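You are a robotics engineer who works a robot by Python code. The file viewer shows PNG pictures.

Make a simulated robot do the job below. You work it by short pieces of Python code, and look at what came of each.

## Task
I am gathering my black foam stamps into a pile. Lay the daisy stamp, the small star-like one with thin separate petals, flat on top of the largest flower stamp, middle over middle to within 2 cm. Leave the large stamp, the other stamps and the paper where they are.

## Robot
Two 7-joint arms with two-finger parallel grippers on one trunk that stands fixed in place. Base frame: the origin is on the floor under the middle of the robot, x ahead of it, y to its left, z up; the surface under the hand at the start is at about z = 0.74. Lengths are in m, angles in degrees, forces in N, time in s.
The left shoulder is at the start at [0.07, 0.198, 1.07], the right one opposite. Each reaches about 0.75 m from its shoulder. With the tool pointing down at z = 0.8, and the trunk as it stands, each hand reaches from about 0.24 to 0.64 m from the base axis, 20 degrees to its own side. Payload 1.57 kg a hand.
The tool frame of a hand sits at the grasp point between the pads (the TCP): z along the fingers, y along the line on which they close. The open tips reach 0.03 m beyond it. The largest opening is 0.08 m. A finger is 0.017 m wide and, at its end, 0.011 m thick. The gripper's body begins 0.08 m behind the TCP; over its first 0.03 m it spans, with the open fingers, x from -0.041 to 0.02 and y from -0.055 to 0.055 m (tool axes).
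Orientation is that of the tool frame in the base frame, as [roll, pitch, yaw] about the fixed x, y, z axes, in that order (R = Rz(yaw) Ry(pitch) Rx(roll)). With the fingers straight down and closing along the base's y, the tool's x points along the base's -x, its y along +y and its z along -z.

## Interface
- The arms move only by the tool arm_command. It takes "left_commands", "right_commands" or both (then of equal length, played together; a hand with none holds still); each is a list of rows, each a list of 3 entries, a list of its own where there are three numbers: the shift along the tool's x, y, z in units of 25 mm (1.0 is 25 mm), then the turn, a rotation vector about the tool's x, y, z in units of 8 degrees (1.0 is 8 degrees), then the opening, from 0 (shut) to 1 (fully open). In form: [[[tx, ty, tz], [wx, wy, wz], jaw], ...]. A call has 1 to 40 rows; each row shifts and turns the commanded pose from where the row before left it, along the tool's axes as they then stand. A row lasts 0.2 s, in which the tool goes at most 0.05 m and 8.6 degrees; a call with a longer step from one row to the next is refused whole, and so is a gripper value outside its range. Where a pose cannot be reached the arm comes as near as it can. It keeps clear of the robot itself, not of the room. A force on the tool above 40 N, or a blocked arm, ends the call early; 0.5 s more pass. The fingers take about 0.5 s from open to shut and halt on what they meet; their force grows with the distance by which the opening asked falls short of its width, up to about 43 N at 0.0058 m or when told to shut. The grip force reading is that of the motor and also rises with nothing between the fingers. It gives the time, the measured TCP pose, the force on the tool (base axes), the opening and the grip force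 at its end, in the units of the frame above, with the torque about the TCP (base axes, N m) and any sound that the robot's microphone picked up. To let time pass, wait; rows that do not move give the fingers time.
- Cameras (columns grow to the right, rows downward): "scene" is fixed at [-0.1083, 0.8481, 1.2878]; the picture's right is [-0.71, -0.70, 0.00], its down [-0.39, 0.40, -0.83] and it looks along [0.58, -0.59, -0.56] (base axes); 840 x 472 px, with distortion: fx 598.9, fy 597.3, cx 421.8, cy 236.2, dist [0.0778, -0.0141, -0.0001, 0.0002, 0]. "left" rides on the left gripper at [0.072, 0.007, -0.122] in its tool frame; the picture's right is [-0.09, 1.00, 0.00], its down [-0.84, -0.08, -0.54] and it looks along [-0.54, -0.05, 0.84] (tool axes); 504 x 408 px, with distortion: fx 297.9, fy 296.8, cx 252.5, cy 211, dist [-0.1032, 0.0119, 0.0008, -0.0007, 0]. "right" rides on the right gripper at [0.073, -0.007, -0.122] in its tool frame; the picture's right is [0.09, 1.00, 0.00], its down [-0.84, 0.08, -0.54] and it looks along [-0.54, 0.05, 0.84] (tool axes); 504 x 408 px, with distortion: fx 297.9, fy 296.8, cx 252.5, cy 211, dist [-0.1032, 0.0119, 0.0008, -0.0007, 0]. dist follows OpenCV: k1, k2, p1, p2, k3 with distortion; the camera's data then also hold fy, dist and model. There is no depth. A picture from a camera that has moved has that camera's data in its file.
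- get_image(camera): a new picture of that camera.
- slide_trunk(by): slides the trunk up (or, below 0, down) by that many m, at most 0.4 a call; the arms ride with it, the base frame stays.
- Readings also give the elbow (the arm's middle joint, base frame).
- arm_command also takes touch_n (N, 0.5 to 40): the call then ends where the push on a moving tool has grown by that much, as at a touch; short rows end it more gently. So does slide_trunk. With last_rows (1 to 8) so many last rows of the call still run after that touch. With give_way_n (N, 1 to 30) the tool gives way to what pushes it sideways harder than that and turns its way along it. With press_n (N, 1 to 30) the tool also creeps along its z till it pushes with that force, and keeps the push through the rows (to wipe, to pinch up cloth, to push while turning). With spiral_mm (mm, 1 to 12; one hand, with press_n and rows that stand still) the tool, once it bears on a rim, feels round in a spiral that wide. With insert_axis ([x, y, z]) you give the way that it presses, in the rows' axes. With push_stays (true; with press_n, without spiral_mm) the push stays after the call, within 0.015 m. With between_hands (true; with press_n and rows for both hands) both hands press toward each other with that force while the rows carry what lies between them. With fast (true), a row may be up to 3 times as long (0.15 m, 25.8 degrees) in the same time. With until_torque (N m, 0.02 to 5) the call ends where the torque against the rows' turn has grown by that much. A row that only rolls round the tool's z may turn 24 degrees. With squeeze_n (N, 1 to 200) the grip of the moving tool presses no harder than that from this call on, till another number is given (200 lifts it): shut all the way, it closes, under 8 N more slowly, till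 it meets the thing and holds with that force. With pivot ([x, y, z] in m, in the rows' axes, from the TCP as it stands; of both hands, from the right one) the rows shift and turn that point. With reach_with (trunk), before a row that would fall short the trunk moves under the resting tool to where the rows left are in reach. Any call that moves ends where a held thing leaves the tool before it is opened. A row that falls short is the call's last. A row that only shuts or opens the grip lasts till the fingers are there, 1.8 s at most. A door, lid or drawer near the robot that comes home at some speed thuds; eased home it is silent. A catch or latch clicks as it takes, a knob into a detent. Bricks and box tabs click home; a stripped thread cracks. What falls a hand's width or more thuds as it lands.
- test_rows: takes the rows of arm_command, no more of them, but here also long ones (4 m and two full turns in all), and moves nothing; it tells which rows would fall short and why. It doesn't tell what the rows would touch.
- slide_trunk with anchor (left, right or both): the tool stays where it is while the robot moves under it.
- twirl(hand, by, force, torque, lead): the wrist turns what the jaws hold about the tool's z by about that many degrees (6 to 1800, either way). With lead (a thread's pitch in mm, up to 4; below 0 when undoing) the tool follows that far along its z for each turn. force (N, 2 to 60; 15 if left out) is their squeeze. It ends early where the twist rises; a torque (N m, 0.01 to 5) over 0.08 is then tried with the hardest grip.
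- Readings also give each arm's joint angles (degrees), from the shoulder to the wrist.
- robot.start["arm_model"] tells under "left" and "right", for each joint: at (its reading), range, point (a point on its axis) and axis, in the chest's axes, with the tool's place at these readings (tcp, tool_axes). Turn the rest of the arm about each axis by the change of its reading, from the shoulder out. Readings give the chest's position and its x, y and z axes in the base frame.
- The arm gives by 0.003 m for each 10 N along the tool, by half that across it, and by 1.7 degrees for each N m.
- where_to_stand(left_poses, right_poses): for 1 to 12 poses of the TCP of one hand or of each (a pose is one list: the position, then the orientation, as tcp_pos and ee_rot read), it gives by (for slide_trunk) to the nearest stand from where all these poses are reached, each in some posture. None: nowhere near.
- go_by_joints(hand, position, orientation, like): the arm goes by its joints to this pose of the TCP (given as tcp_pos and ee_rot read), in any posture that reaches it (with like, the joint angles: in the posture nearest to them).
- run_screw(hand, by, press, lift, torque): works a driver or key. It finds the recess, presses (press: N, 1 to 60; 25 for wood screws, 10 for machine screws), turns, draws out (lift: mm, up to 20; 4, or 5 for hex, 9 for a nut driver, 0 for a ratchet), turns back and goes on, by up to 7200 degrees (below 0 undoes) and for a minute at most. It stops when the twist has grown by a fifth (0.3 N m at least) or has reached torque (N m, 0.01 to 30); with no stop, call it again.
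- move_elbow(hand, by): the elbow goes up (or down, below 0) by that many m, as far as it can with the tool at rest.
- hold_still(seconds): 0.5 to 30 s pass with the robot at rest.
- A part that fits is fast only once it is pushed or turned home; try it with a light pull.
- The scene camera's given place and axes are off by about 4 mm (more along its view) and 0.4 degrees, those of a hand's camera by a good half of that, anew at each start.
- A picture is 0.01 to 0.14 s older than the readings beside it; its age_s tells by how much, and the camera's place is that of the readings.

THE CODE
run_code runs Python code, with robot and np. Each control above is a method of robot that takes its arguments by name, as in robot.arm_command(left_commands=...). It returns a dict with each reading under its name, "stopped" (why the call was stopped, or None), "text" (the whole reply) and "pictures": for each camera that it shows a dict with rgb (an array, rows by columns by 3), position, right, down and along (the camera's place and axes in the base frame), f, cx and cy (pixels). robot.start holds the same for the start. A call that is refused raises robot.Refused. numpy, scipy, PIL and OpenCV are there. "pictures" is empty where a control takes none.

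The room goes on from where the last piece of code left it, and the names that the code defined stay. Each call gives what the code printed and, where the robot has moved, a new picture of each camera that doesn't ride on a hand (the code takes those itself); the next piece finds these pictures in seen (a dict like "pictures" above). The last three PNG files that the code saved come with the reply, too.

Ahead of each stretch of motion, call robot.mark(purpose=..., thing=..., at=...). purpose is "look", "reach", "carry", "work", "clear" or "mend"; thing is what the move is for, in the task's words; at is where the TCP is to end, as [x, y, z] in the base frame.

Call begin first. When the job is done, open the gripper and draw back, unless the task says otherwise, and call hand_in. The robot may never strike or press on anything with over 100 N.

Request:
begin()

```text
The code runs in /workdir/runs/start0.
clock: 0.0
left_tcp_pos: [0.2963, 0.4485, 1.035]
left_ee_rot: [180.0, 0.1, -179.9]
left_force: [-0.5, 0.0, 0.1]
left_moment: [-0.01, -0.03, -0.02]
left_gripper_width: 0.08
left_finger_force: 0.0
left_joint angles: [39.4, 124.4, -21.4, 114.2, 123.3, -98.3, 8.8]
left_elbow: [0.0088, 0.4087, 1.1865]
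right_tcp_pos: [0.3906, 0.0222, 0.9928]
right_ee_rot: [180.0, -0.1, -179.9]
right_force: [-1.1, 0.3, 0.5]
right_moment: [0.04, 0.0, -0.04]
right_gripper_width: 0.08
right_finger_force: 0.1
right_joint angles: [96.5, 15.4, -72.6, 81.9, -86.2, 109.7, -111.9]
right_elbow: [0.3162, -0.2376, 1.1079]
trunk travel left (down, up): [-0.643, 0.297]
chest position: [0.0025, 0.0008, 1.07]
chest axes: [[1.0, 0.0, -0.0019], [0.0, 1.0, -0.0014], [0.0019, 0.0014, 1.0]]
at 0 s; pictures: scene
```

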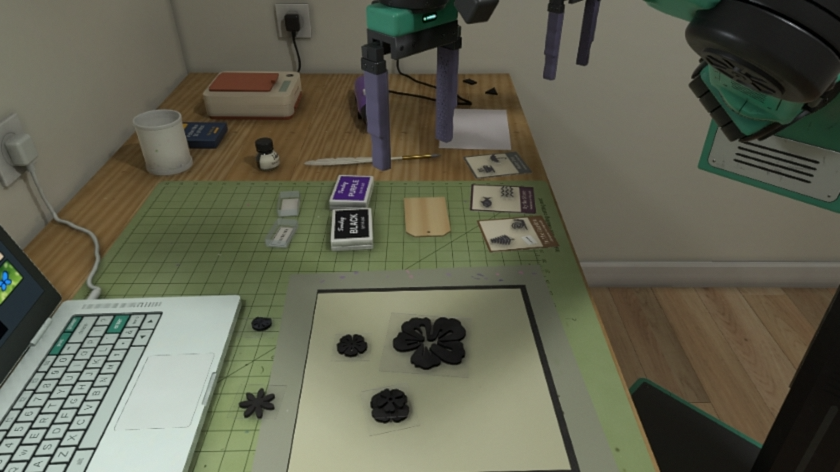

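```python
from PIL import Image
import cv2
print(robot.start.keys())
P={}
for c in ['scene','left','right']:
    r=robot.get_image(camera=c)
    p=r['pictures'][c]; P[c]=p
    print(c,{k:v for k,v in p.items() if k!='rgb'})
im=Image.fromarray(P['scene']['rgb']).crop((200,270,560,472)).resize((1440,808),Image.BICUBIC); im.save('s.png')
Image.fromarray(P['left']['rgb']).resize((1008,816),Image.BICUBIC).save('l.png')
Image.fromarray(P['right']['rgb']).resize((1008,816),Image.BICUBIC).save('r.png')
```

```text
dict_keys(['stopped', 'text', 'clock', 'left_tcp_pos', 'left_ee_rot', 'left_force', 'left_moment', 'left_gripper_width', 'left_finger_force', 'left_joint angles', 'left_elbow', 'right_tcp_pos', 'right_ee_rot', 'right_force', 'right_moment', 'right_gripper_width', 'right_finger_force', 'right_joint angles', 'right_elbow', 'trunk travel left (down, up)', 'chest position', 'chest axes', 'pictures', 'arm_model'])
scene {'position': array([-0.1083,  0.8481,  1.2878]), 'right': array([-0.7141, -0.7   ,  0.    ]), 'down': array([-0.394 ,  0.4019, -0.8265]), 'along': array([ 0.5786, -0.5902, -0.5629]), 'f': 598.9, 'cx': 421.8, 'cy': 236.2, 'fy': 597.3, 'dist': array([ 0.0778, -0.0141, -0.0001,  0.0002,  0.    ]), 'model': 'radial', 'age_s': 0.088}
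left {'position': array([0.2242, 0.4556, 1.1566]), 'right': array([9.060e-02, 9.959e-01, 7.000e-04]), 'down': array([ 0.8362, -0.0765,  0.5431]), 'along': array([ 0.5409, -0.0487, -0.8396]), 'f': 297.9, 'cx': 252.5, 'cy': 211.0, 'fy': 296.8, 'dist': array([-0.1032,  0.0119,  0.0008, -0.0007,  0.    ]), 'model': 'radial', 'age_s': 0.023}
right {'position': array([0.3174, 0.0145, 1.1146]), 'right': array([-9.250e-02,  9.957e-01, -1.000e-04]), 'down': array([0.8373, 0.0779, 0.5412]), 'along': array([ 0.5388,  0.05  , -0.841 ]), 'f': 297.9, 'cx': 252.5, 'cy': 211.0, 'fy': 296.8, 'dist': array([-0.1032,  0.0119,  0.0008, -0.0007,  0.    ]), 'model': 'radial', 'age_s': 0.041}
at 0 s; pictures: s.png, l.png, r.png
```

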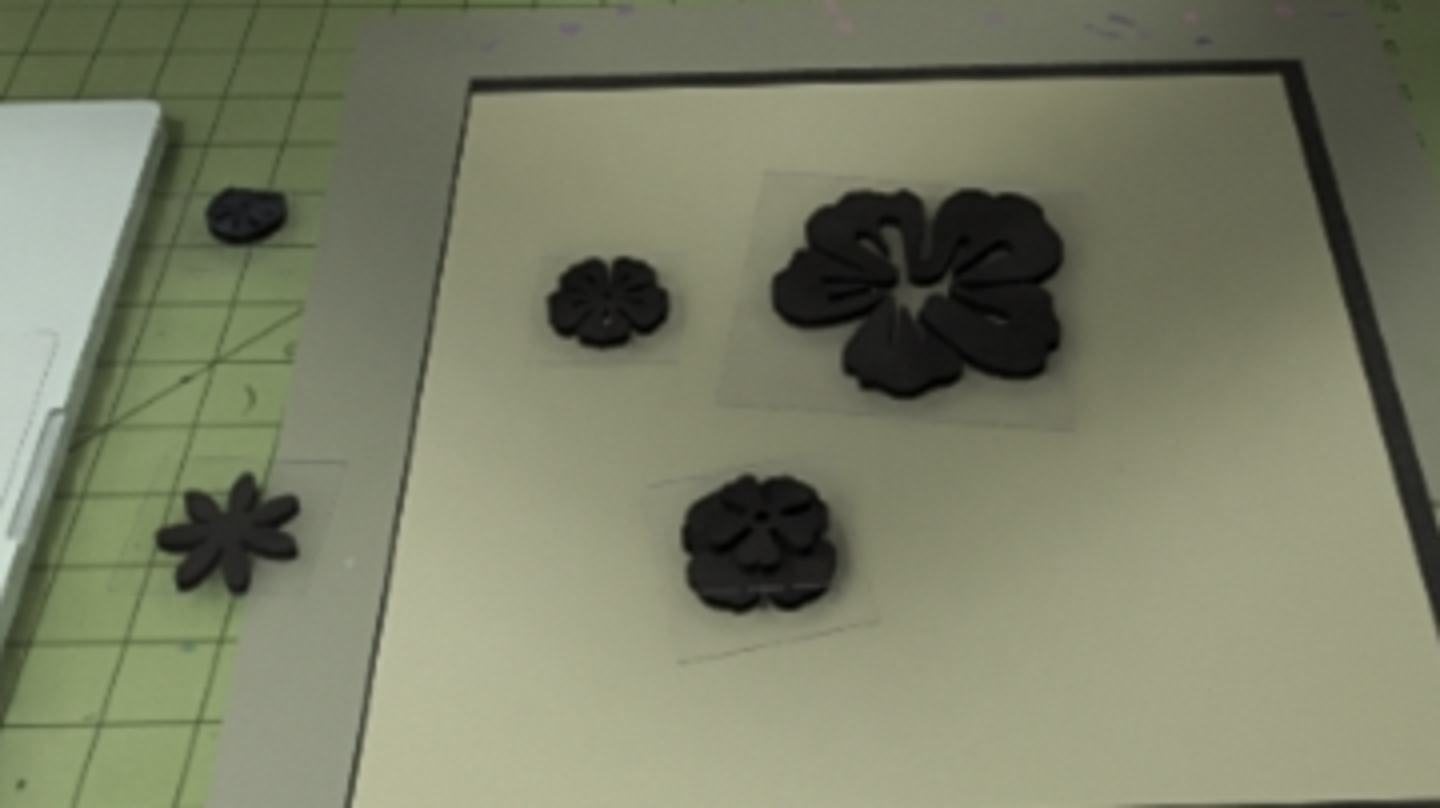

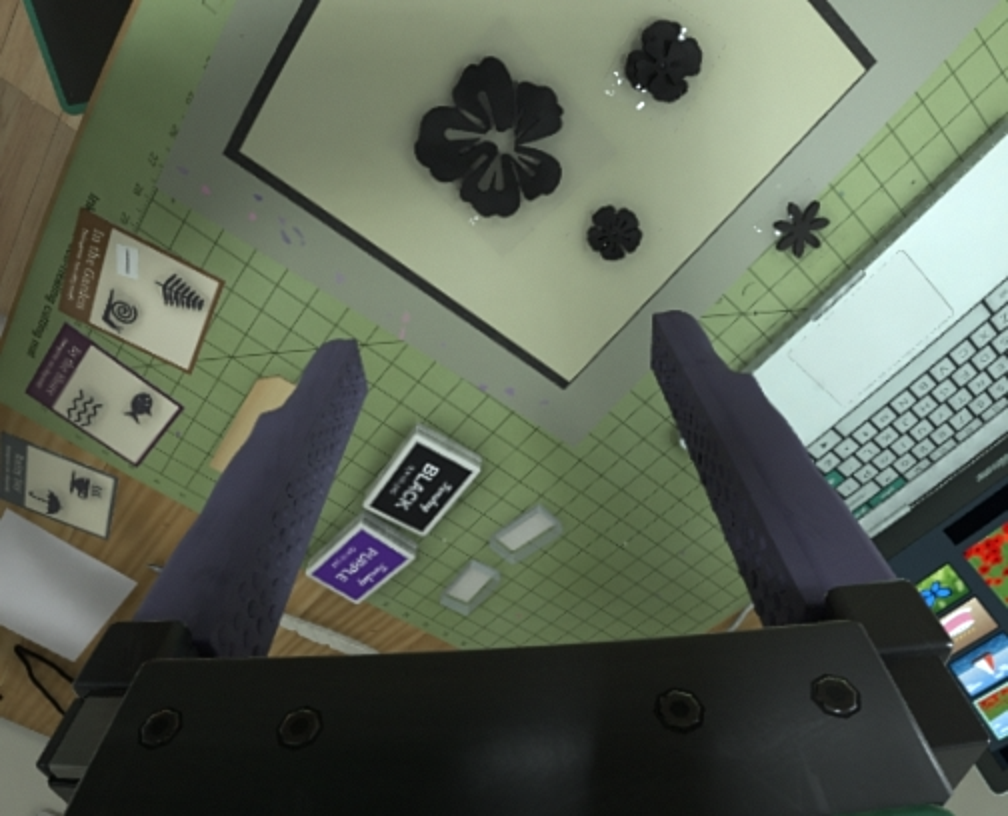

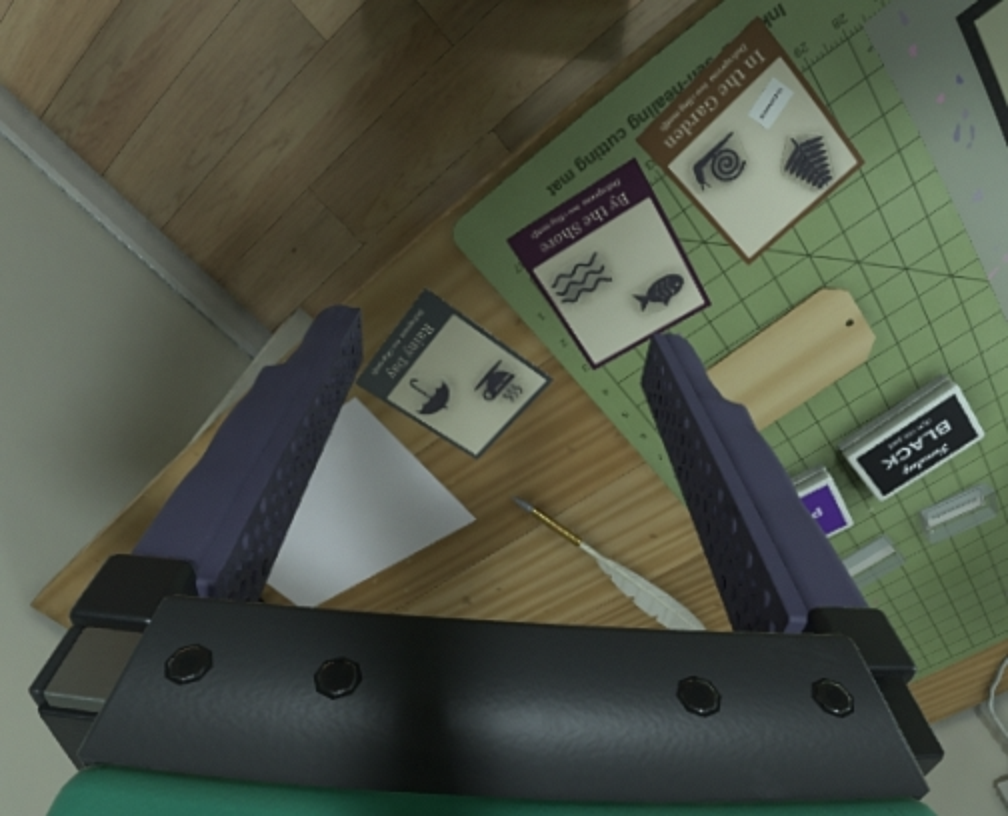

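```python
def K(p): return np.array([[p['f'],0,p['cx']],[0,p['fy'],p['cy']],[0,0,1.]])
def Rc(p): return np.stack([p['right'],p['down'],p['along']],1)
def ray(p,u,v):
    n=cv2.undistortPoints(np.array([[[u,v]]],float),K(p),np.array(p['dist'],float))[0,0]
    d=Rc(p)@np.array([n[0],n[1],1]); return np.array(p['position']),d/np.linalg.norm(d)
def onz(p,u,v,z):
    o,d=ray(p,u,v); return o+d*(z-o[2])/d[2]
def tri(obs):
    A=np.zeros((3,3));b=np.zeros(3);rs=[]
    for p,u,v in obs:
        o,d=ray(p,u,v);M=np.eye(3)-np.outer(d,d);A+=M;b+=M@o;rs.append((o,M))
    x=np.linalg.solve(A,b); return x,[round(float(np.linalg.norm(M@(x-o))),4) for o,M in rs]
def proj(p,X):
    X=np.atleast_2d(X); c=(X-p['position'])@Rc(p)
    return cv2.projectPoints(c.astype(float),np.zeros(3),np.zeros(3),K(p),np.array(p['dist'],float))[0][:,0]
def ortho(p,cx,cy,z,half,n=800,img=None):
    # picture up = +x, left = +y
    t=np.linspace(half,-half,n); X,Y=np.meshgrid(cx+t,cy+t,indexing='ij')
    uv=proj(p,np.stack([X.ravel(),Y.ravel(),np.full(n*n,z)],1)).reshape(n,n,2).astype(np.float32)
    return cv2.remap(p['rgb'] if img is None else img,uv[...,0],uv[...,1],cv2.INTER_CUBIC)
S=P['scene'];L=P['left']
def s(u,v): return (S,200+(u+.5)/4-.5,270+(v+.5)/4-.5)
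def l(u,v): return (L,(u+.5)/2-.5,(v+.5)/2-.5)
for n,a,b in [('daisy',s(231,531),l(801,228)),('big',s(918,292),l(497,142)),('small',s(607,298),l(614,232)),('corner',s(470,80),l(567,389)),('corner2',s(1302,60),l(223,153))]:
    print(n,tri([a,b]))
def avg(c,n=8):
    ims=[robot.get_image(camera=c)['pictures'][c] for i in range(n)]
    p=dict(ims[-1]); p['rgb']=np.mean([q['rgb'].astype(np.float32) for q in ims],0).round().astype(np.uint8); return p
S=avg('scene');L=avg('left')
d=tri([s(231,531),l(801,228)])[0]
def enh(a):
    a=a.astype(float); lo,hi=np.percentile(a,1),np.percentile(a,99.5); return np.clip((a-lo)/(hi-lo)*255,0,255).astype(np.uint8)
Image.fromarray(np.hstack([enh(ortho(p,d[0],d[1],d[2],0.07,700)) for p in (S,L)])).save('a.png')
b=tri([s(918,292),l(497,142)])[0]
Image.fromarray(np.hstack([enh(ortho(p,b[0],b[1],b[2],0.1,700)) for p in (S,L)])).save('b.png')
```

```text
daisy (array([0.3442187 , 0.65091154, 0.74943963]), [0.0001, 0.0001])
big (array([0.2739212 , 0.44559626, 0.74560977]), [0.0005, 0.0005])
small (array([0.33780413, 0.51951911, 0.75107869]), [0.0002, 0.0002])
corner (array([0.45848027, 0.48241381, 0.74905751]), [0.0013, 0.0013])
corner2 (array([0.25956537, 0.26314396, 0.74289582]), [0.002, 0.002])
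at 0 s; pictures: a.png, b.png
```

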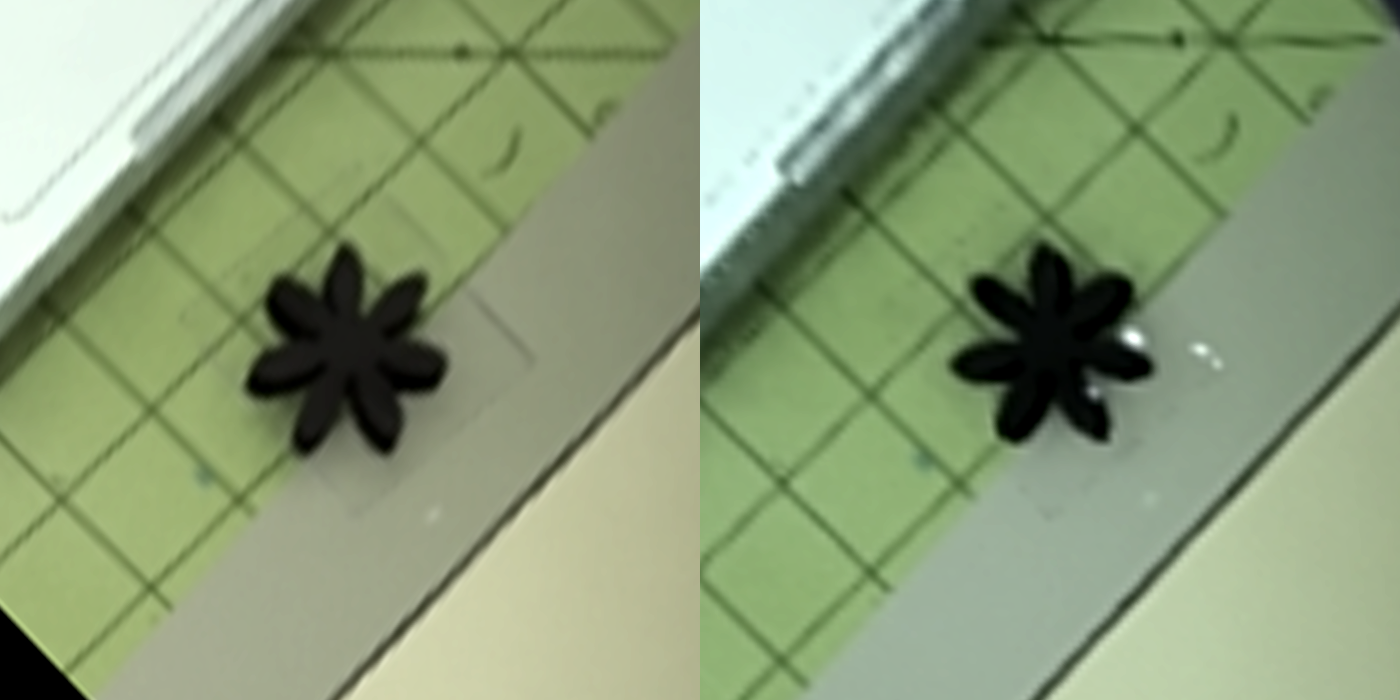

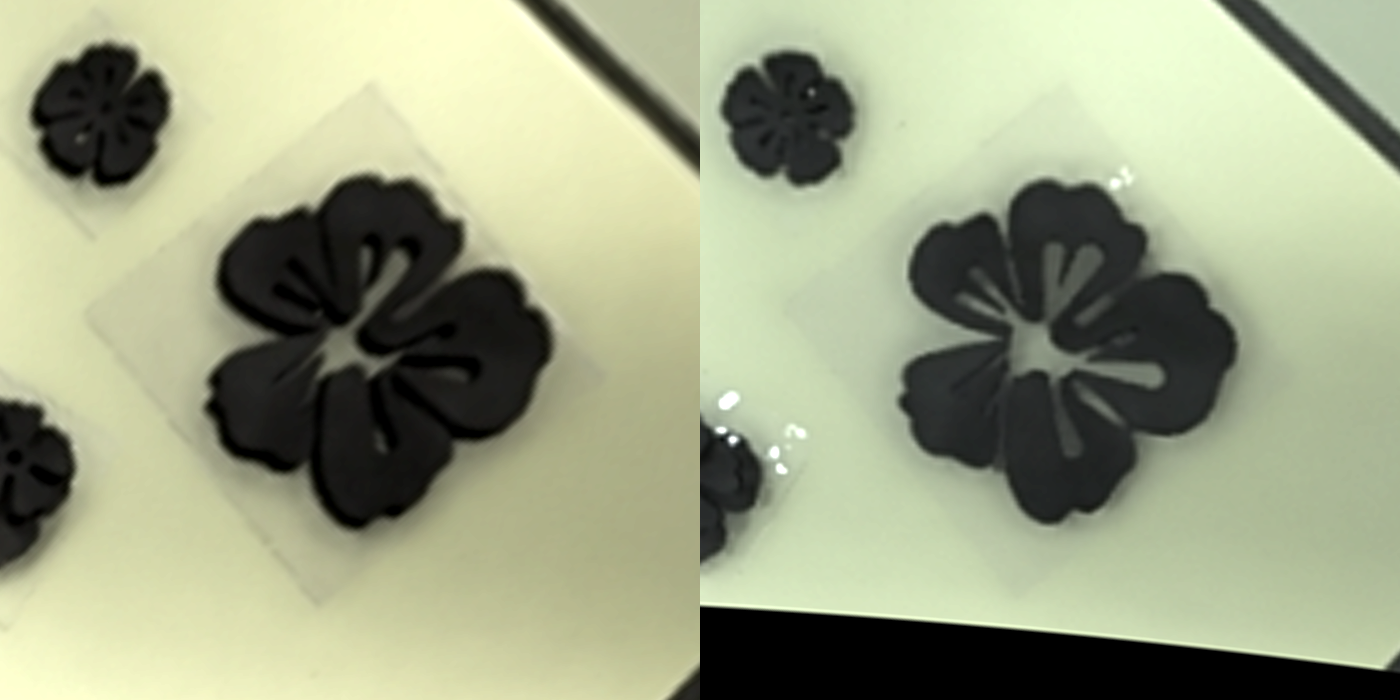

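```python
from scipy.spatial.transform import Rotation as Ro, Slerp
def Rm(e): return Ro.from_euler('xyz',e,degrees=True)
def mkrows(p0,R0,poses):
    rows=[];p=np.array(p0,float);R=R0
    for q,Q,j in poses:
        rows.append([(R.inv().apply(np.array(q)-p)/0.025).tolist(),((R.inv()*Q).as_rotvec(degrees=True)/8).tolist(),float(j)])
        p=np.array(q,float);R=Q
    return rows
def ease(n):
    t=np.arange(1,n+1)/n; return t*t*(3-2*t)
def line(p0,R0,j0,p1,R1,j1,n):
    sl=Slerp([0,1],Ro.concatenate([R0,R1]))
    return [(np.array(p0)+(np.array(p1)-np.array(p0))*t,sl(min(t,1)),j0+(j1-j0)*t) for t in ease(n)]
eg=[180,0,-140]
print(robot.where_to_stand(left_poses=[[0.344,0.651,0.83]+eg,[0.344,0.651,0.77]+eg,[0.274,0.44,0.775]+eg,[0.274,0.44,0.9]+eg])['text'])
st=robot.start
p0=np.array(st['left_tcp_pos']);R0=Rm(st['left_ee_rot'])
ps=line(p0,R0,1,[0.344,0.651,0.83],Rm(eg),0.8,12)+line([0.344,0.651,0.83],Rm(eg),0.8,[0.344,0.651,0.77],Rm(eg),0.8,4)+line([0.344,0.651,0.77],Rm(eg),0.8,[0.274,0.44,0.78],Rm(eg),0.8,8)
print(robot.test_rows(left_commands=mkrows(p0,R0,ps))['text'])
print(st['arm_model']['left'])
```

```text
by: None
every row is in reach
{'at': [39.42, 124.36, -21.41, 114.22, 123.33, -98.34, 8.84], 'range': [[-66.0, 170.0], [-23.0, 147.0], [-147.0, 147.0], [2.0, 144.0], [-164.0, 164.0], [-115.0, 115.0], [-172.0, 172.0]], 'point': [[0.0679, 0.1321, 0.0006], [0.0679, 0.1969, 0.0007], [0.041, 0.2587, 0.0334], [0.0034, 0.4087, 0.1198], [0.0939, 0.4182, 0.1486], [0.2921, 0.4456, 0.1778], [0.2924, 0.4458, 0.1228]], 'axis': [[0.0, -1.0, -0.0014], [0.7712, -0.0009, 0.6366], [0.3593, -0.8249, -0.4364], [0.2077, 0.5266, -0.8244], [-0.9771, 0.151, -0.1498], [-0.1522, -0.9883, -0.0031], [-0.0052, -0.0024, 1.0]], 'slides': [False, False, False, False, False, False, False], 'tcp':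 [0.2932, 0.4461, -0.0322], 'tool_axes': [[-1.0, -0.0013, -0.0052], [-0.0014, 1.0, 0.0024], [0.0052, 0.0024, -1.0]]}
at 0 s; pictures: scene
```

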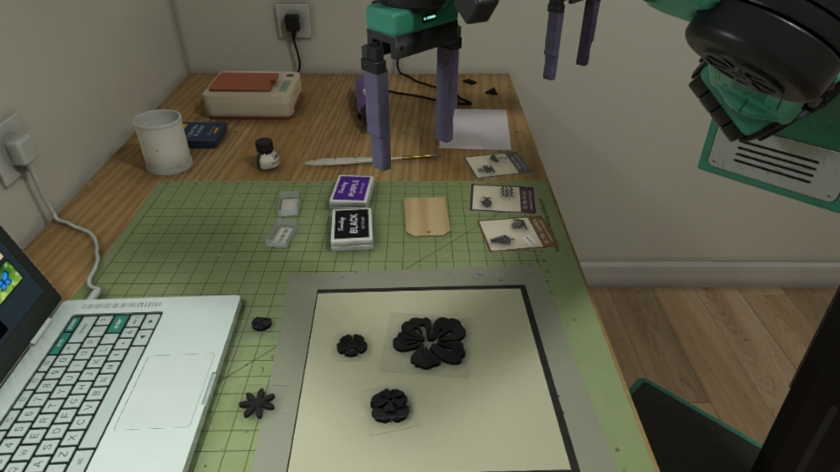

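```python
for ex in [0,0.005,0.01,0.02,0.03]:
    q=np.array([0.344+0.517*ex,0.651+0.856*ex,0.83]); q2=q.copy(); q2[2]=0.765
    ps=line(p0,R0,1,q,Rm(eg),0.8,12)+line(q,Rm(eg),0.8,q2,Rm(eg),0.8,6)
    print(ex,robot.test_rows(left_commands=mkrows(p0,R0,ps))['text'])
for q in [[0.344,0.651,0.83],[0.344,0.651,0.77],[0.274,0.44,0.775],[0.274,0.44,0.9]]:
    print(q,robot.where_to_stand(left_poses=[q+eg])['text'])
# mat features seen by both cameras
def o2w(u,v,c,half,n=700): return np.array([c[0]+half-2*half*v/(n-1),c[1]+half-2*half*u/(n-1),c[2]])
for a,bb in [((461,51),(478,39)),((509,53),(525,42)),((203,475),(222,461)),((432,514),(449,498)),((150,410),(164,393)),((60,500),(80,483))]:
    ua=proj(S,o2w(*a,d,0.07))[0]; ub=proj(L,o2w(*bb,d,0.07))[0]
    print(tri([(S,*ua),(L,*ub)]))
```

```text
0 every row is in reach
0.005 every row is in reach
0.01 every row is in reach
0.02 left hand would fall short: row 15, 17 (row 15: the arm is stretched; short by 0.009 m and 0.0 degrees; the last pose is in reach with the trunk moved by -0.05 m; with reach_with the robot looks for a place from which the rows are in reach)
0.03 left hand would fall short: row 11, 12, 16 (row 11: the arm is stretched; short by 0.008 m and 1.0 degrees; no clear posture reaches the last pose from here; it does with the tool turned by [30.0, -3.0, 0.0] degrees about the base axes; with reach_with the robot looks for a place from which the rows are in reach)
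[0.344, 0.651, 0.83] by: None
[0.344, 0.651, 0.77] by: None
[0.274, 0.44, 0.775] by: 0.0
[0.274, 0.44, 0.9] by: 0.0
(array([0.40820419, 0.62688555, 0.74515517]), [0.0001, 0.0001])
(array([0.40751867, 0.61729579, 0.74540621]), [0.0001, 0.0001])
(array([0.32285888, 0.6788732 , 0.74484284]), [0.0001, 0.0001])
(array([0.31517148, 0.63272213, 0.74488925]), [0.0003, 0.0003])
(array([0.33604148, 0.68991489, 0.74545199]), [0.0006, 0.0006])
(array([0.31832414, 0.70772451, 0.74446212]), [0.0003, 0.0003])
at 0 s; pictures: scene
```

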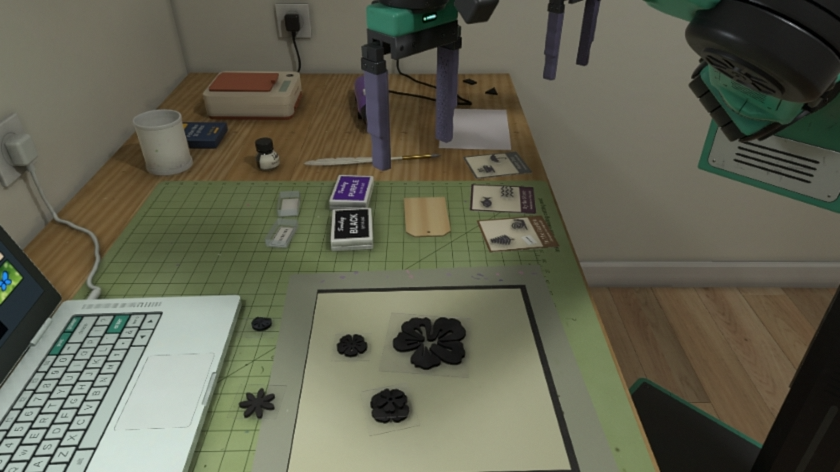

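```python
eg=[180,0,-140]; Rg=Rm(eg)
h=np.array([0.344,0.651,0.812])
robot.mark(purpose='reach',thing='daisy stamp',at=h.tolist())
r=robot.arm_command(left_commands=mkrows(p0,R0,line(p0,R0,1,h,Rg,0.8,13)))
print(r['text'])
L1=avg('left'); S1=avg('scene')
Image.fromarray(L1['rgb']).resize((1260,1020),Image.BICUBIC).save('l.png')
Image.fromarray(np.hstack([enh(ortho(p,d[0],d[1],d[2],0.07,700)) for p in (L,L1)])).save('a.png')
```

```text
clock: 3.7
left_tcp_pos: [0.3441, 0.6508, 0.8139]
left_ee_rot: [179.9, 0.0, -140.0]
left_force: [0.5, -0.8, 0.3]
left_moment: [0.02, -0.01, -0.05]
left_gripper_width: 0.066
left_finger_force: 0.1
left_joint angles: [35.1, 76.2, -26.0, 54.6, 75.0, -91.3, 11.5]
left_elbow: [0.1309, 0.4378, 1.027]
right_tcp_pos: [0.3904, 0.0221, 0.9926]
right_ee_rot: [-179.9, -0.1, -179.9]
right_force: [-0.3, 0.1, 0.2]
right_moment: [0.02, 0.04, 0.04]
right_gripper_width: 0.08
right_finger_force: 0.0
right_joint angles: [96.5, 15.5, -72.6, 82.1, -86.2, 109.8, -111.8]
right_elbow: [0.3142, -0.2405, 1.1043]
left joints allow a turn about the tool's z of: [180.0, -160.0]
trunk travel left (down, up): [-0.643, 0.297]
chest position: [0.0027, 0.0013, 1.07]
chest axes: [[1.0, 0.0, -0.0022], [0.0, 1.0, -0.0018], [0.0022, 0.0018, 1.0]]
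at 4 s; pictures: scene, l.png, a.png
```

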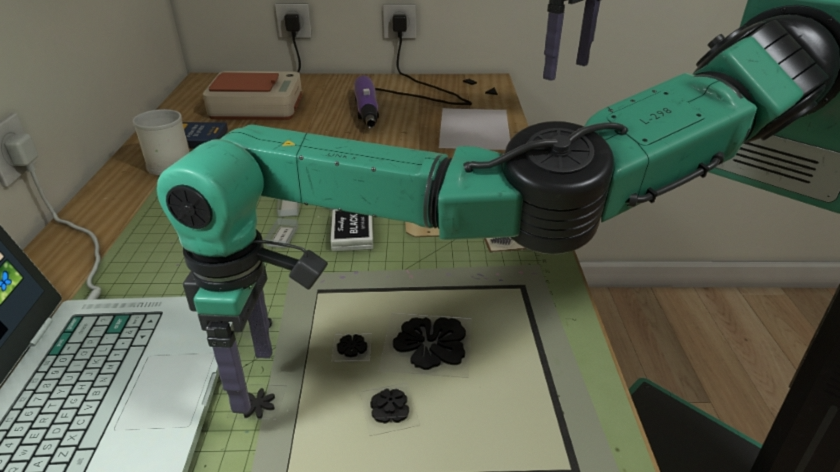

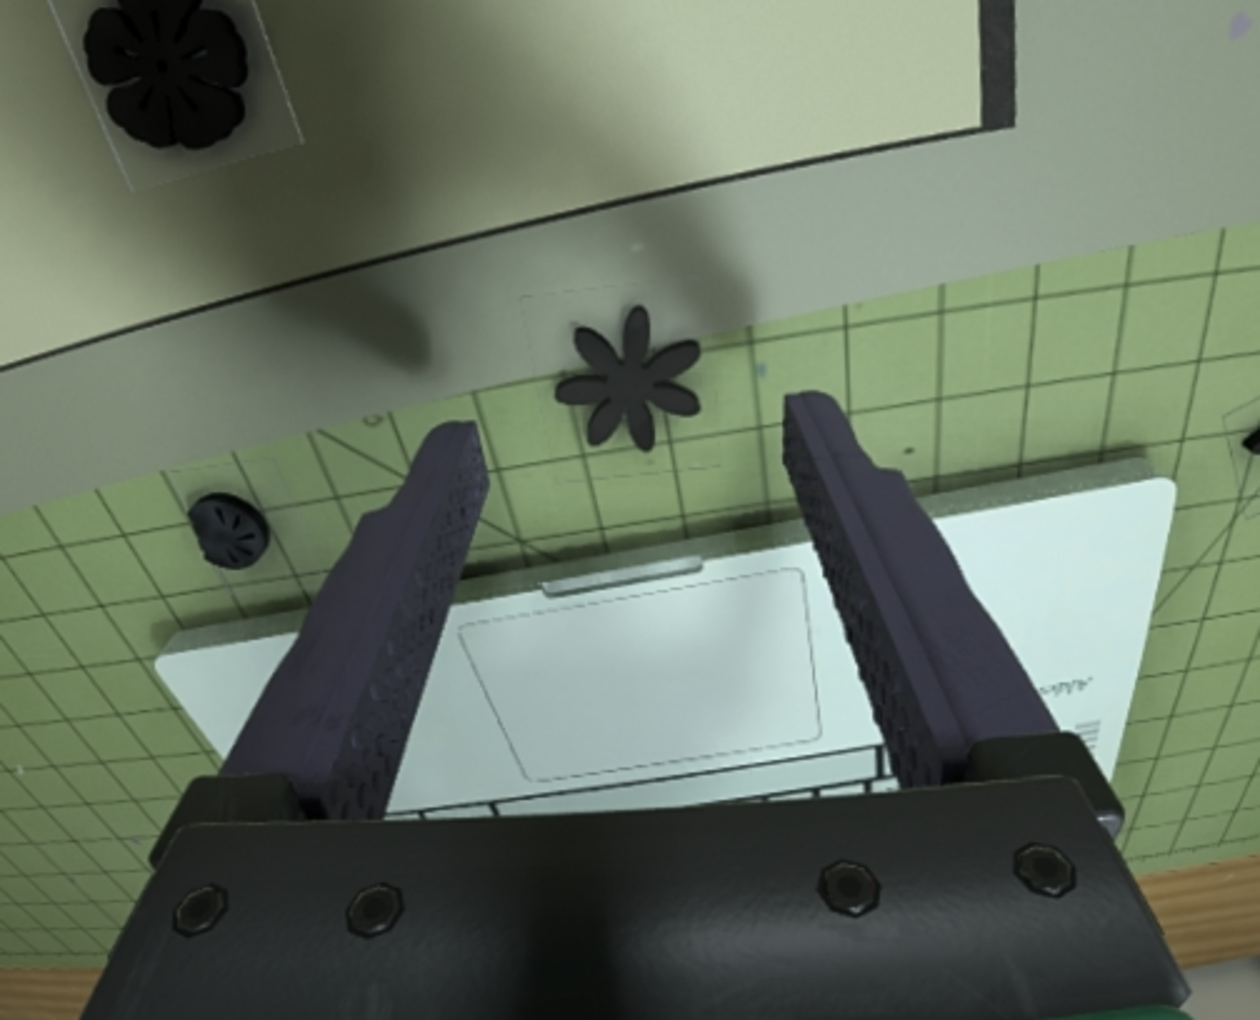

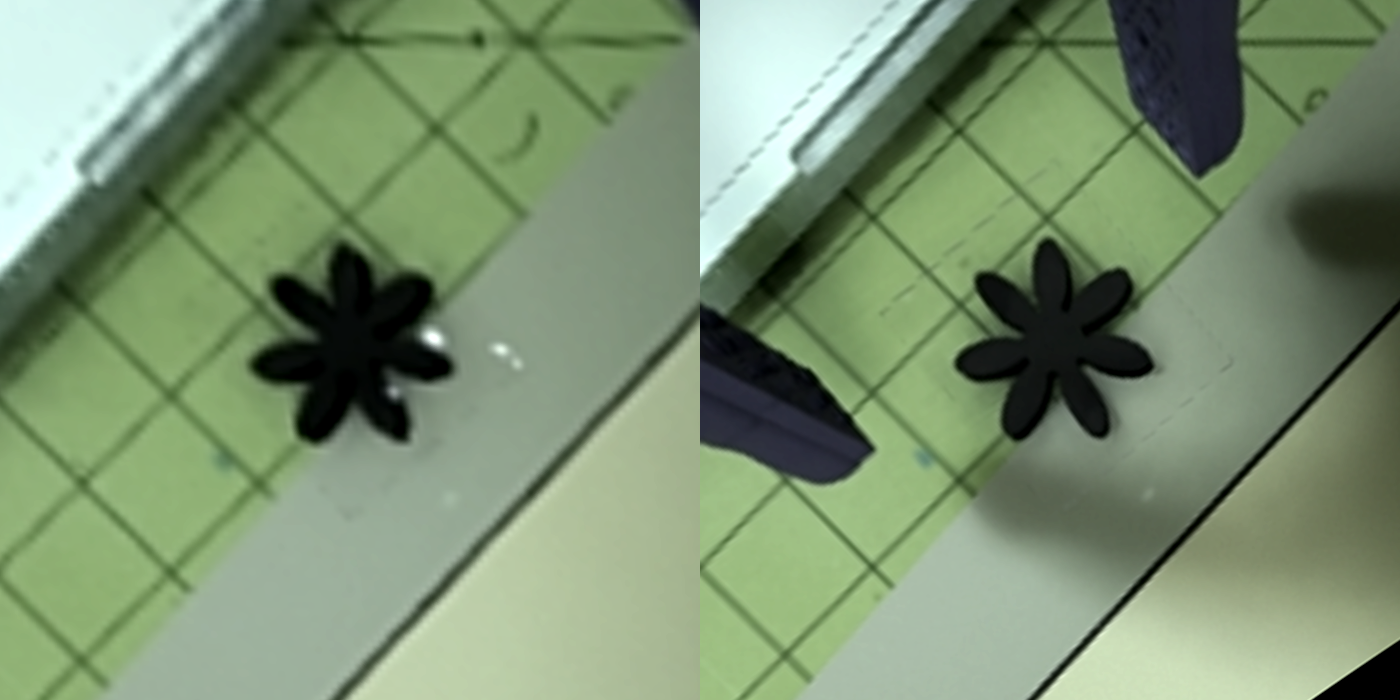

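```python
def ob(p,a): return (p,*proj(p,o2w(*a,d,0.07))[0])
for a,bb,cc in [((203,475),(222,461),(225,458)),((432,514),(449,498),(448,494)),((150,410),(164,393),None),((333,231),(347,215),(347,216))]:
    if cc: print(tri([ob(S,a),ob(L,bb),ob(L1,cc)]),tri([ob(L,bb),ob(L1,cc)]),tri([ob(S,a),ob(L1,cc)]))
def gam(a,g=0.5): return (255*(a/255.)**g).astype(np.uint8)
Image.fromarray(gam(L1['rgb'])).crop((160,95,360,215)).resize((1400,840),Image.BICUBIC).save('l.png')
Image.fromarray(np.hstack([gam(ortho(p,d[0],d[1],d[2],0.04,700)) for p in (S,L1)])).save('a.png')
tp=np.array(r['left_tcp_pos']);Rt=Rm(r['left_ee_rot'])
for sy in (-1,1):
    for sx in (-1,1):
        X=tp+Rt.apply([sx*0.0085,sy*0.033,0.03]); print(sx,sy,(proj(L1,X)[0]+.5-[160,95])*7,(proj(S1,X)[0]+.5-[200,310])*7)
Image.fromarray(gam(S1['rgb'])).crop((200,310,320,440)).resize((840,910),Image.BICUBIC).save('s.png')
print(onz(L1,502,176,0.747))
```

```text
(array([0.32329268, 0.67851978, 0.74426035]), [0.0001, 0.0007, 0.0008]) (array([0.32151001, 0.67481393, 0.75241243]), [0.0004, 0.0004]) (array([0.32389724, 0.67823674, 0.74317796]), [0.0002, 0.0002])
(array([0.31563017, 0.63238217, 0.74450747]), [0.0004, 0.0007, 0.0008]) (array([0.31504317, 0.63134612, 0.74851935]), [0.0004, 0.0004]) (array([0.31630315, 0.63191175, 0.74304174]), [0.0001, 0.0001])
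(array([0.37244225, 0.652742  , 0.74529469]), [0.0006, 0.0006, 0.0006]) (array([0.3711538 , 0.65149919, 0.74918919]), [0.0001, 0.0001]) (array([0.37312023, 0.65242588, 0.74405887]), [0.0004, 0.0004])
-1 -1 [276.85861027 686.77034433] [385.49999895 343.9558227 ]
1 -1 [237.43207861 501.37605397] [488.71471291 349.06825248]
-1 1 [1071.14168567  623.67162568] [246.0331275  667.43191883]
1 1 [1073.79081686  431.35992844] [358.53262389 673.16008254]
[0.25035386 0.81458706 0.747     ]
at 4 s; pictures: l.png, a.png, s.png
```

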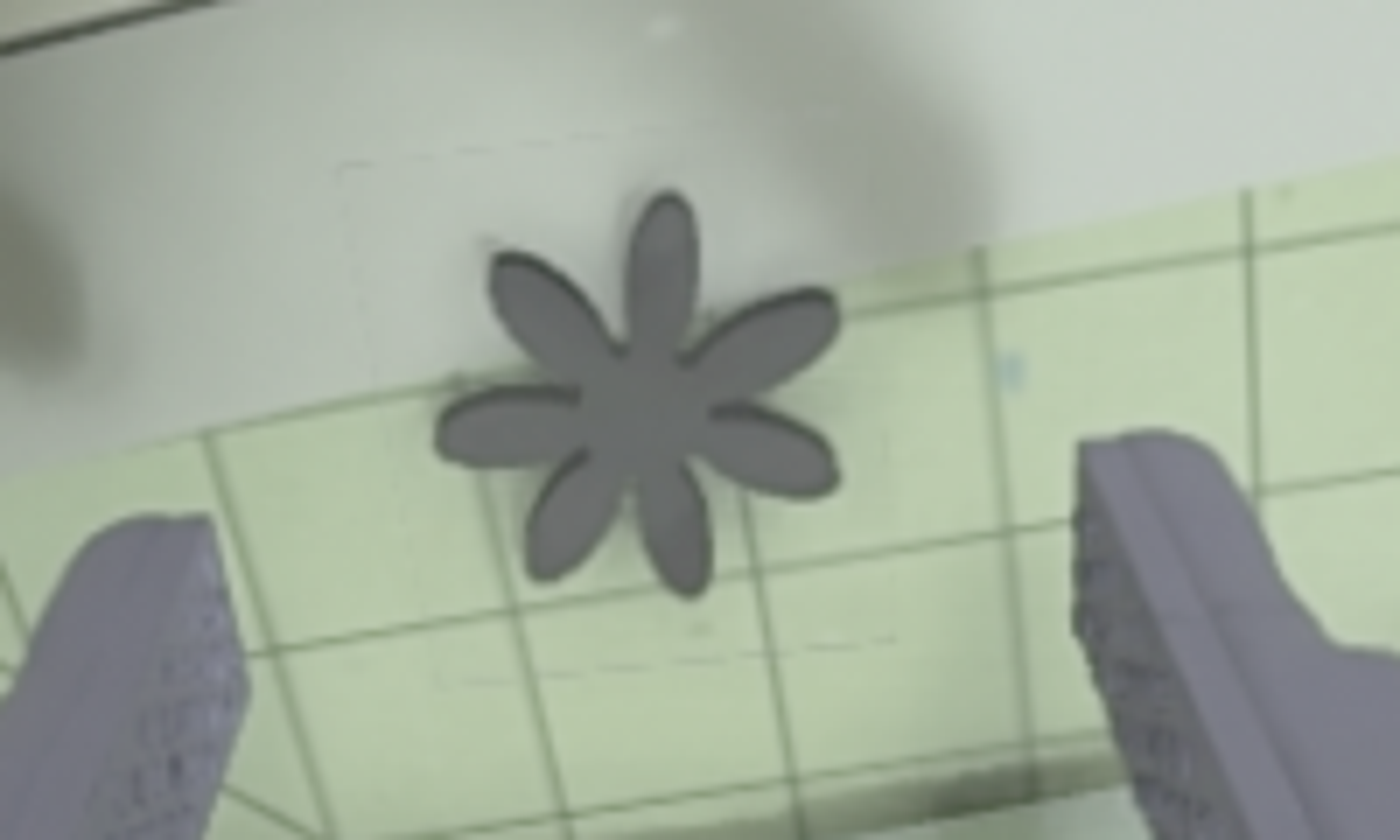

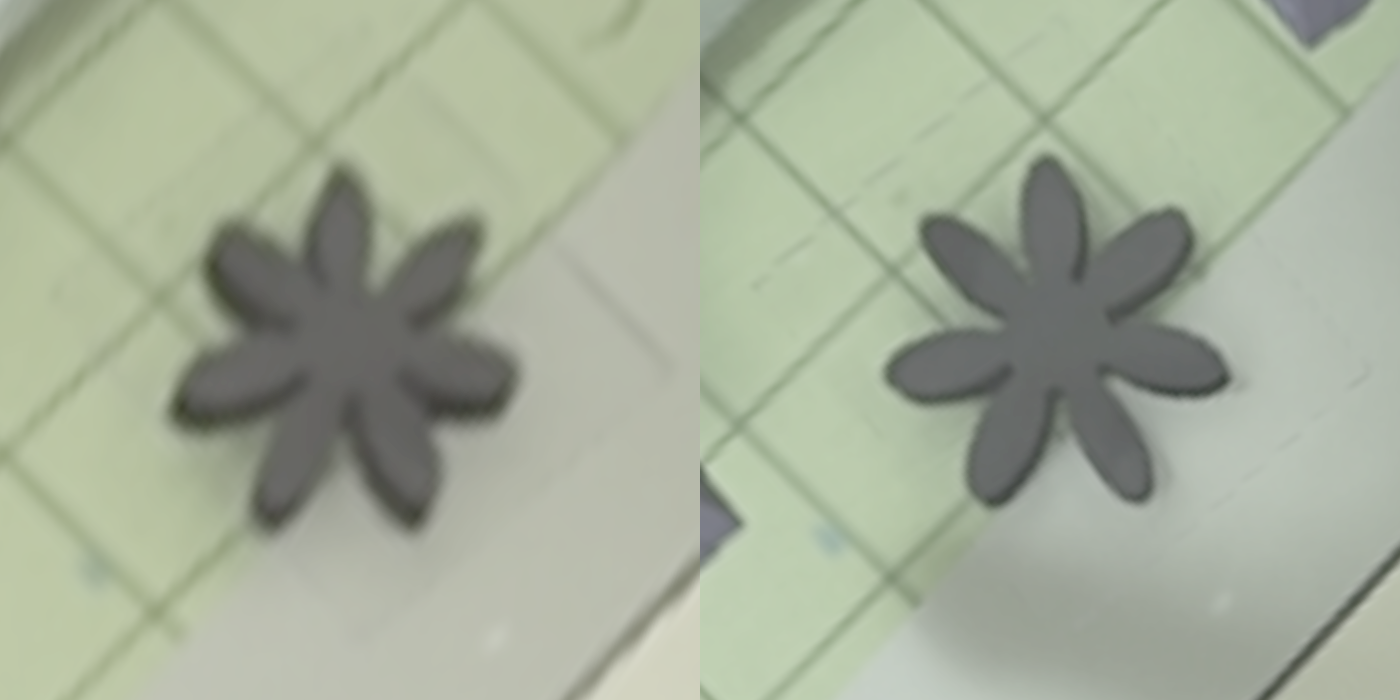

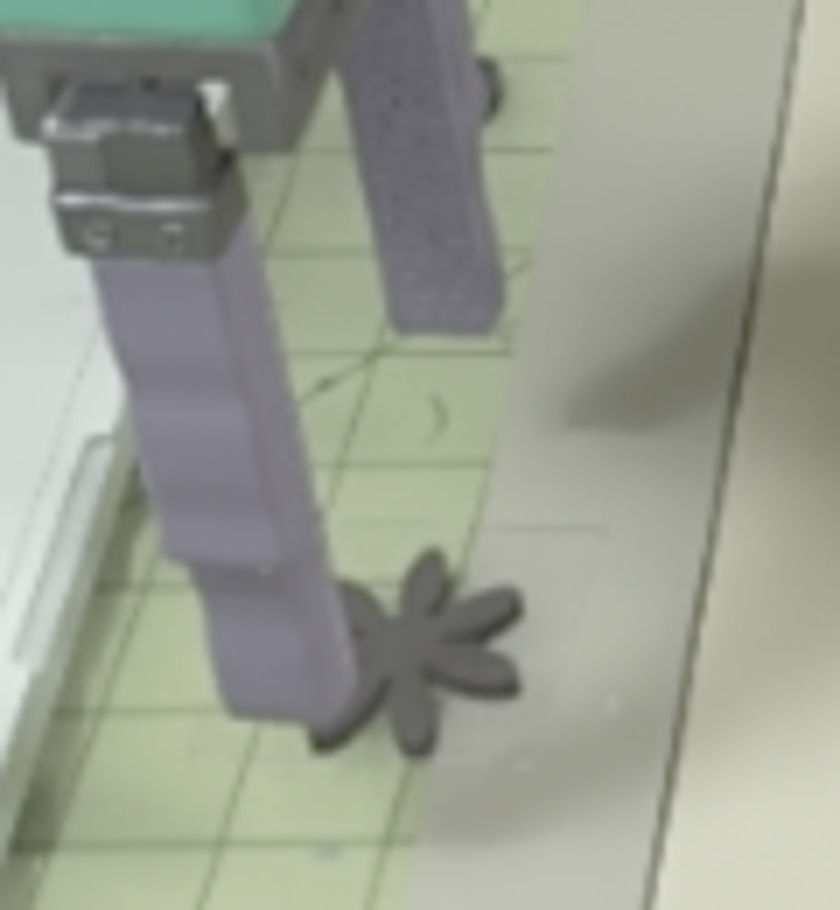

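```python
g=np.array([0.3460,0.6505])
zs=[0.808,0.803,0.798,0.793,0.789,0.786,0.7835,0.7815]+list(np.arange(0.780,0.7645,-0.001))
ps=[]
for i,z in enumerate(zs):
    t=min(1,(i+1)/5); ps.append((np.r_[h[:2]+(g-h[:2])*t,z],Rg,0.8))
robot.mark(purpose='reach',thing='daisy stamp',at=[g[0],g[1],0.774])
r=robot.arm_command(left_commands=mkrows(h,Rg,ps),touch_n=2.5)
print(r['stopped']);print(r['text'])
L2=avg('left'); S2=avg('scene')
Image.fromarray(gam(L2['rgb'])).crop((160,115,360,235)).resize((1400,840),Image.BICUBIC).save('l.png')
Image.fromarray(gam(S2['rgb'])).crop((200,340,320,460)).resize((840,840),Image.BICUBIC).save('s.png')
```

```text
stopped in row 19 (left hand): the force on the tool changed by as much as was asked; the commanded pose now lies on the row's line, as far along as the tool got
clock: 8.0
left_tcp_pos: [0.3442, 0.6494, 0.7738]
left_ee_rot: [-180.0, 0.0, -140.0]
left_force: [-0.7, 0.0, 1.2]
left_moment: [-0.03, -0.03, 0.02]
left_gripper_width: 0.066
left_finger_force: 0.2
left_joint angles: [33.9, 72.3, -27.0, 50.2, 73.6, -86.6, 9.7]
left_elbow: [0.1396, 0.431, 1.0079]
right_tcp_pos: [0.3905, 0.0221, 0.9926]
right_ee_rot: [-179.9, -0.1, -179.9]
right_force: [-0.1, -1.1, 0.7]
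right_moment: [-0.01, 0.0, 0.01]
right_gripper_width: 0.08
right_finger_force: 0.0
right_joint angles: [96.5, 15.5, -72.6, 82.1, -86.2, 109.8, -111.9]
right_elbow: [0.3142, -0.2405, 1.1043]
left joints allow a turn about the tool's z of: [180.0, -170.0]
trunk travel left (down, up): [-0.643, 0.297]
chest position: [0.0028, 0.0011, 1.0699]
chest axes: [[1.0, 0.0, -0.0023], [0.0, 1.0, -0.0016], [0.0023, 0.0016, 1.0]]
stopped in row 19 (left hand): the force on the tool changed by as much as was asked; the commanded pose now lies on the row's line, as far along as the tool got
at 8 s; pictures: scene, l.png, s.png
```

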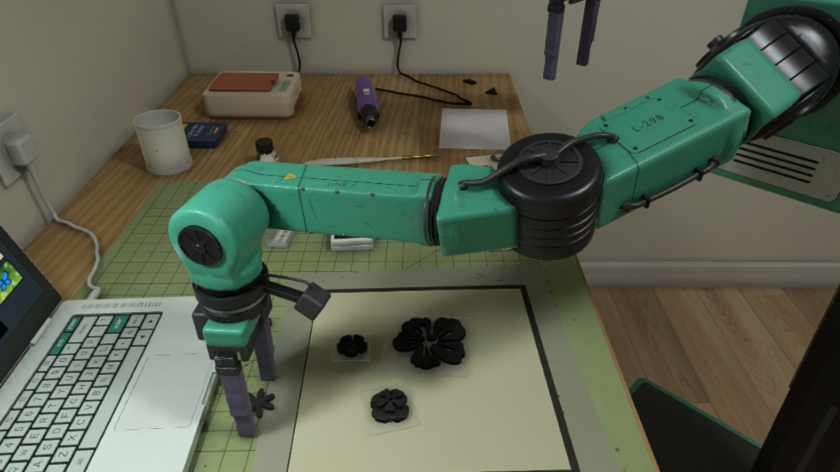

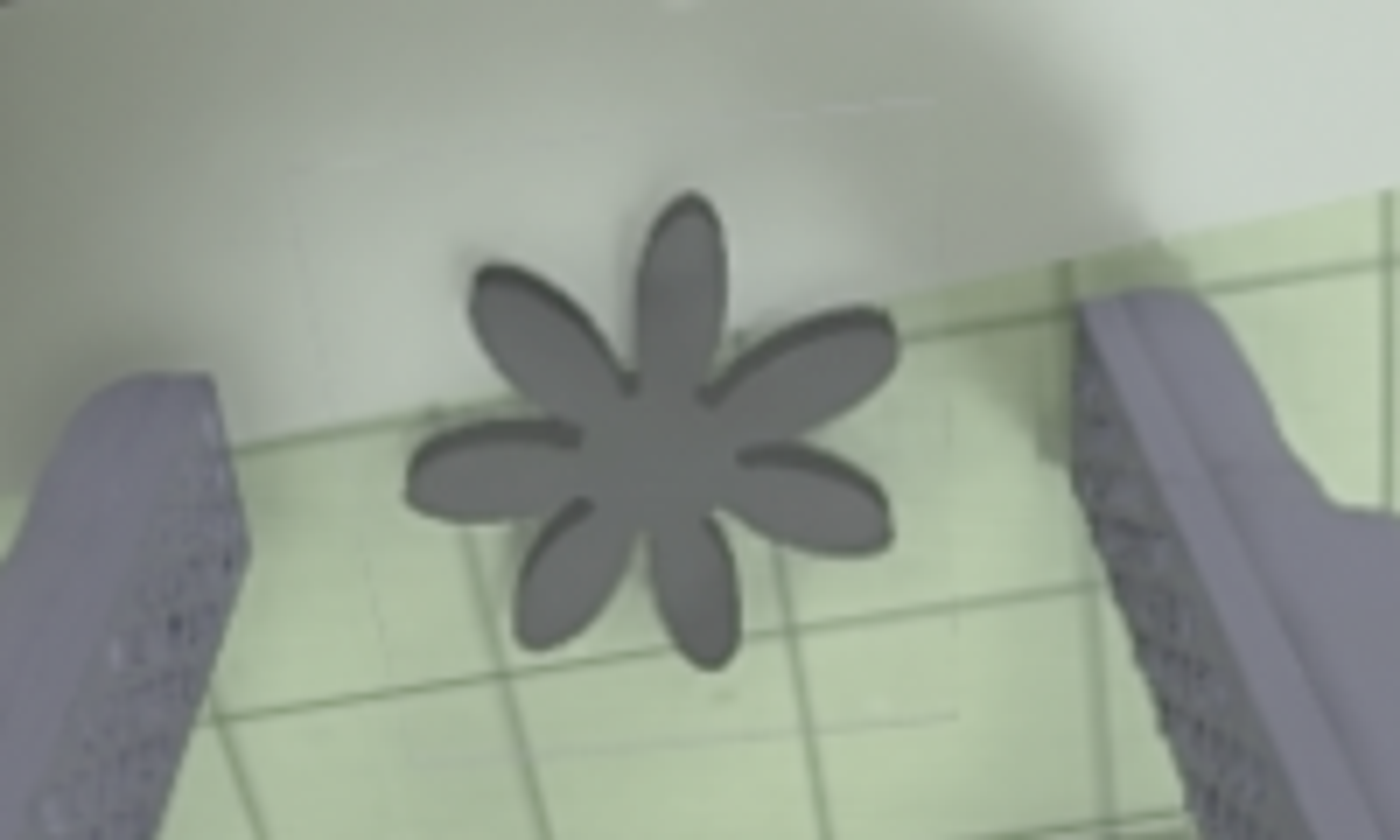

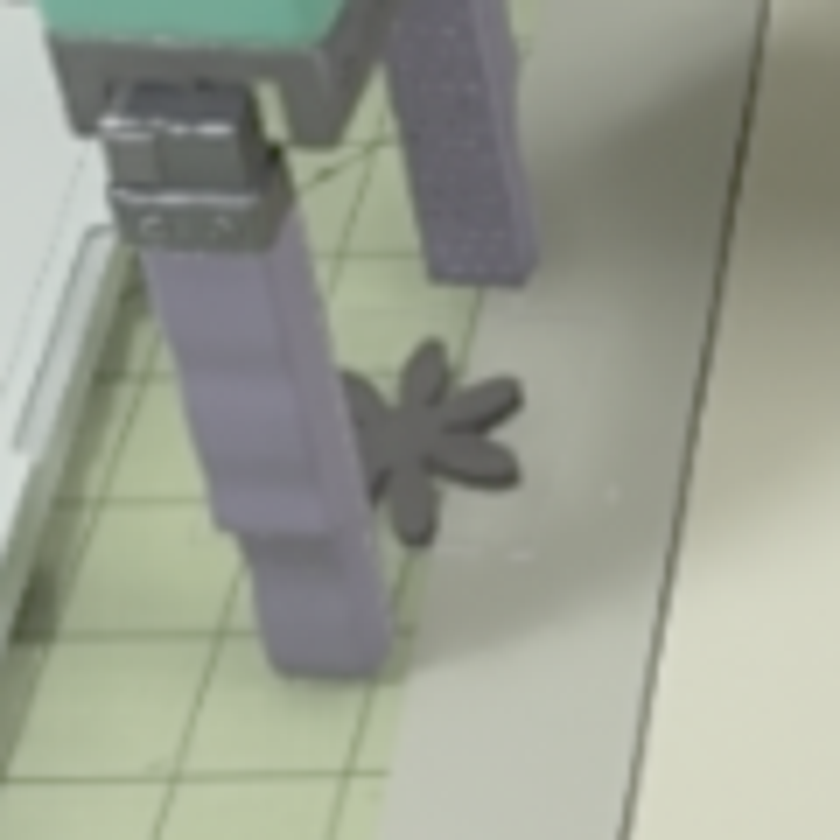

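```python
def l2(u,v): return (L2,160+(u+.5)/7-.5,115+(v+.5)/7-.5)
def l1(u,v): return (L1,160+(u+.5)/7-.5,95+(v+.5)/7-.5)
def s2(u,v): return (S2,200+(u+.5)/7-.5,340+(v+.5)/7-.5)
print('tip a',tri([l2(212,376),s2(527,286)]))
print('tip b',tri([l2(249,550),s2(432,283)]))
print('daisy top',tri([l2(660,455),s2(410,438)]))
print('white spot',tri([l2(680,-3),s2(611,492)]))
print('grid',tri([l2(1068,317),s2(389,633)]))
print('L1-L2 grid',tri([l2(505,675),l1(516,611)]),tri([l2(792,630),l1(757,573)]),tri([l2(1092,585),l1(1008,532)]),tri([l2(217,719),l1(274,651)]))
for z in (0.7438,0.742,0.740):
    a=[onz(*l2(*q),z) for q in [(217,719),(505,675),(792,630),(1092,585),(1068,317)]]
    a1=[onz(*l1(*q),z) for q in [(274,651),(516,611),(757,573),(1008,532),(984,293)]]
    print(z,[round(np.linalg.norm(a[i+1]-a[i]),4) for i in range(4)],np.linalg.norm(a[3]-a[0]),np.linalg.norm(a1[3]-a1[0]))
print(robot.get_image(camera='left')['text'])
```

```text
tip a (array([0.36017842, 0.61782721, 0.74644079]), [0.0002, 0.0002])
tip b (array([0.37288841, 0.62805692, 0.7456113 ]), [0.0002, 0.0002])
daisy top (array([0.34479817, 0.64997617, 0.74874039]), [0.0004, 0.0004])
white spot (array([0.31594805, 0.63171195, 0.74359789]), [0.0001, 0.0001])
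grid (array([0.3187474 , 0.67107175, 0.74325772]), [0.0003, 0.0003])
L1-L2 grid (array([0.37534213, 0.654265  , 0.73878715]), [0.0, 0.0]) (array([0.35770761, 0.6731649 , 0.73716873]), [0.0002, 0.0002]) (array([0.33790104, 0.69069747, 0.74000423]), [0.0003, 0.0003]) (array([0.39371471, 0.63520147, 0.73967392]), [0.0001, 0.0001])
0.7438 [np.float64(0.0261), np.float64(0.0252), np.float64(0.0258), np.float64(0.0249)] 0.07703497176005564 0.07671999428363625
0.742 [np.float64(0.0264), np.float64(0.0255), np.float64(0.0261), np.float64(0.0252)] 0.07794602924473426 0.07744036981681593
0.74 [np.float64(0.0267), np.float64(0.0258), np.float64(0.0264), np.float64(0.0256)] 0.07895831533882178 0.0782407870759044
taken
at 8 s; pictures: none, as the robot has not moved
```

```python
r=robot.hold_still(seconds=1.0);print(r['text'])
Image.fromarray(np.hstack([np.array(Image.fromarray(gam(L2['rgb'])).crop(c).resize((700,840),Image.BICUBIC)) for c in [(165,150,215,210),(290,140,340,200)]])).save('l.png')
```

```text
clock: 9.0
left_tcp_pos: [0.3442, 0.6494, 0.7738]
left_ee_rot: [-180.0, 0.0, -140.0]
left_force: [-0.5, -1.3, 0.4]
left_mean force: [0.2, -0.22, 0.99]
left_moment: [-0.05, -0.01, -0.01]
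left_gripper_width: 0.066
left_finger_force: 0.6
left_joint angles: [33.9, 72.3, -27.0, 50.2, 73.6, -86.6, 9.7]
left_elbow: [0.1396, 0.431, 1.0079]
right_tcp_pos: [0.3906, 0.022, 0.9926]
right_ee_rot: [-179.9, -0.1, -179.9]
right_force: [0.4, 0.2, 0.3]
right_mean force: [-0.05, -0.18, -0.03]
right_moment: [0.0, -0.04, 0.01]
right_gripper_width: 0.08
right_finger_force: 0.0
right_joint angles: [96.5, 15.5, -72.6, 82.1, -86.2, 109.8, -111.8]
right_elbow: [0.3142, -0.2405, 1.1043]
trunk travel left (down, up): [-0.643, 0.297]
chest position: [0.0029, 0.0011, 1.07]
chest axes: [[1.0, 0.0, -0.0023], [0.0, 1.0, -0.0016], [0.0023, 0.0016, 1.0]]
at 9 s; pictures: scene, l.png
```

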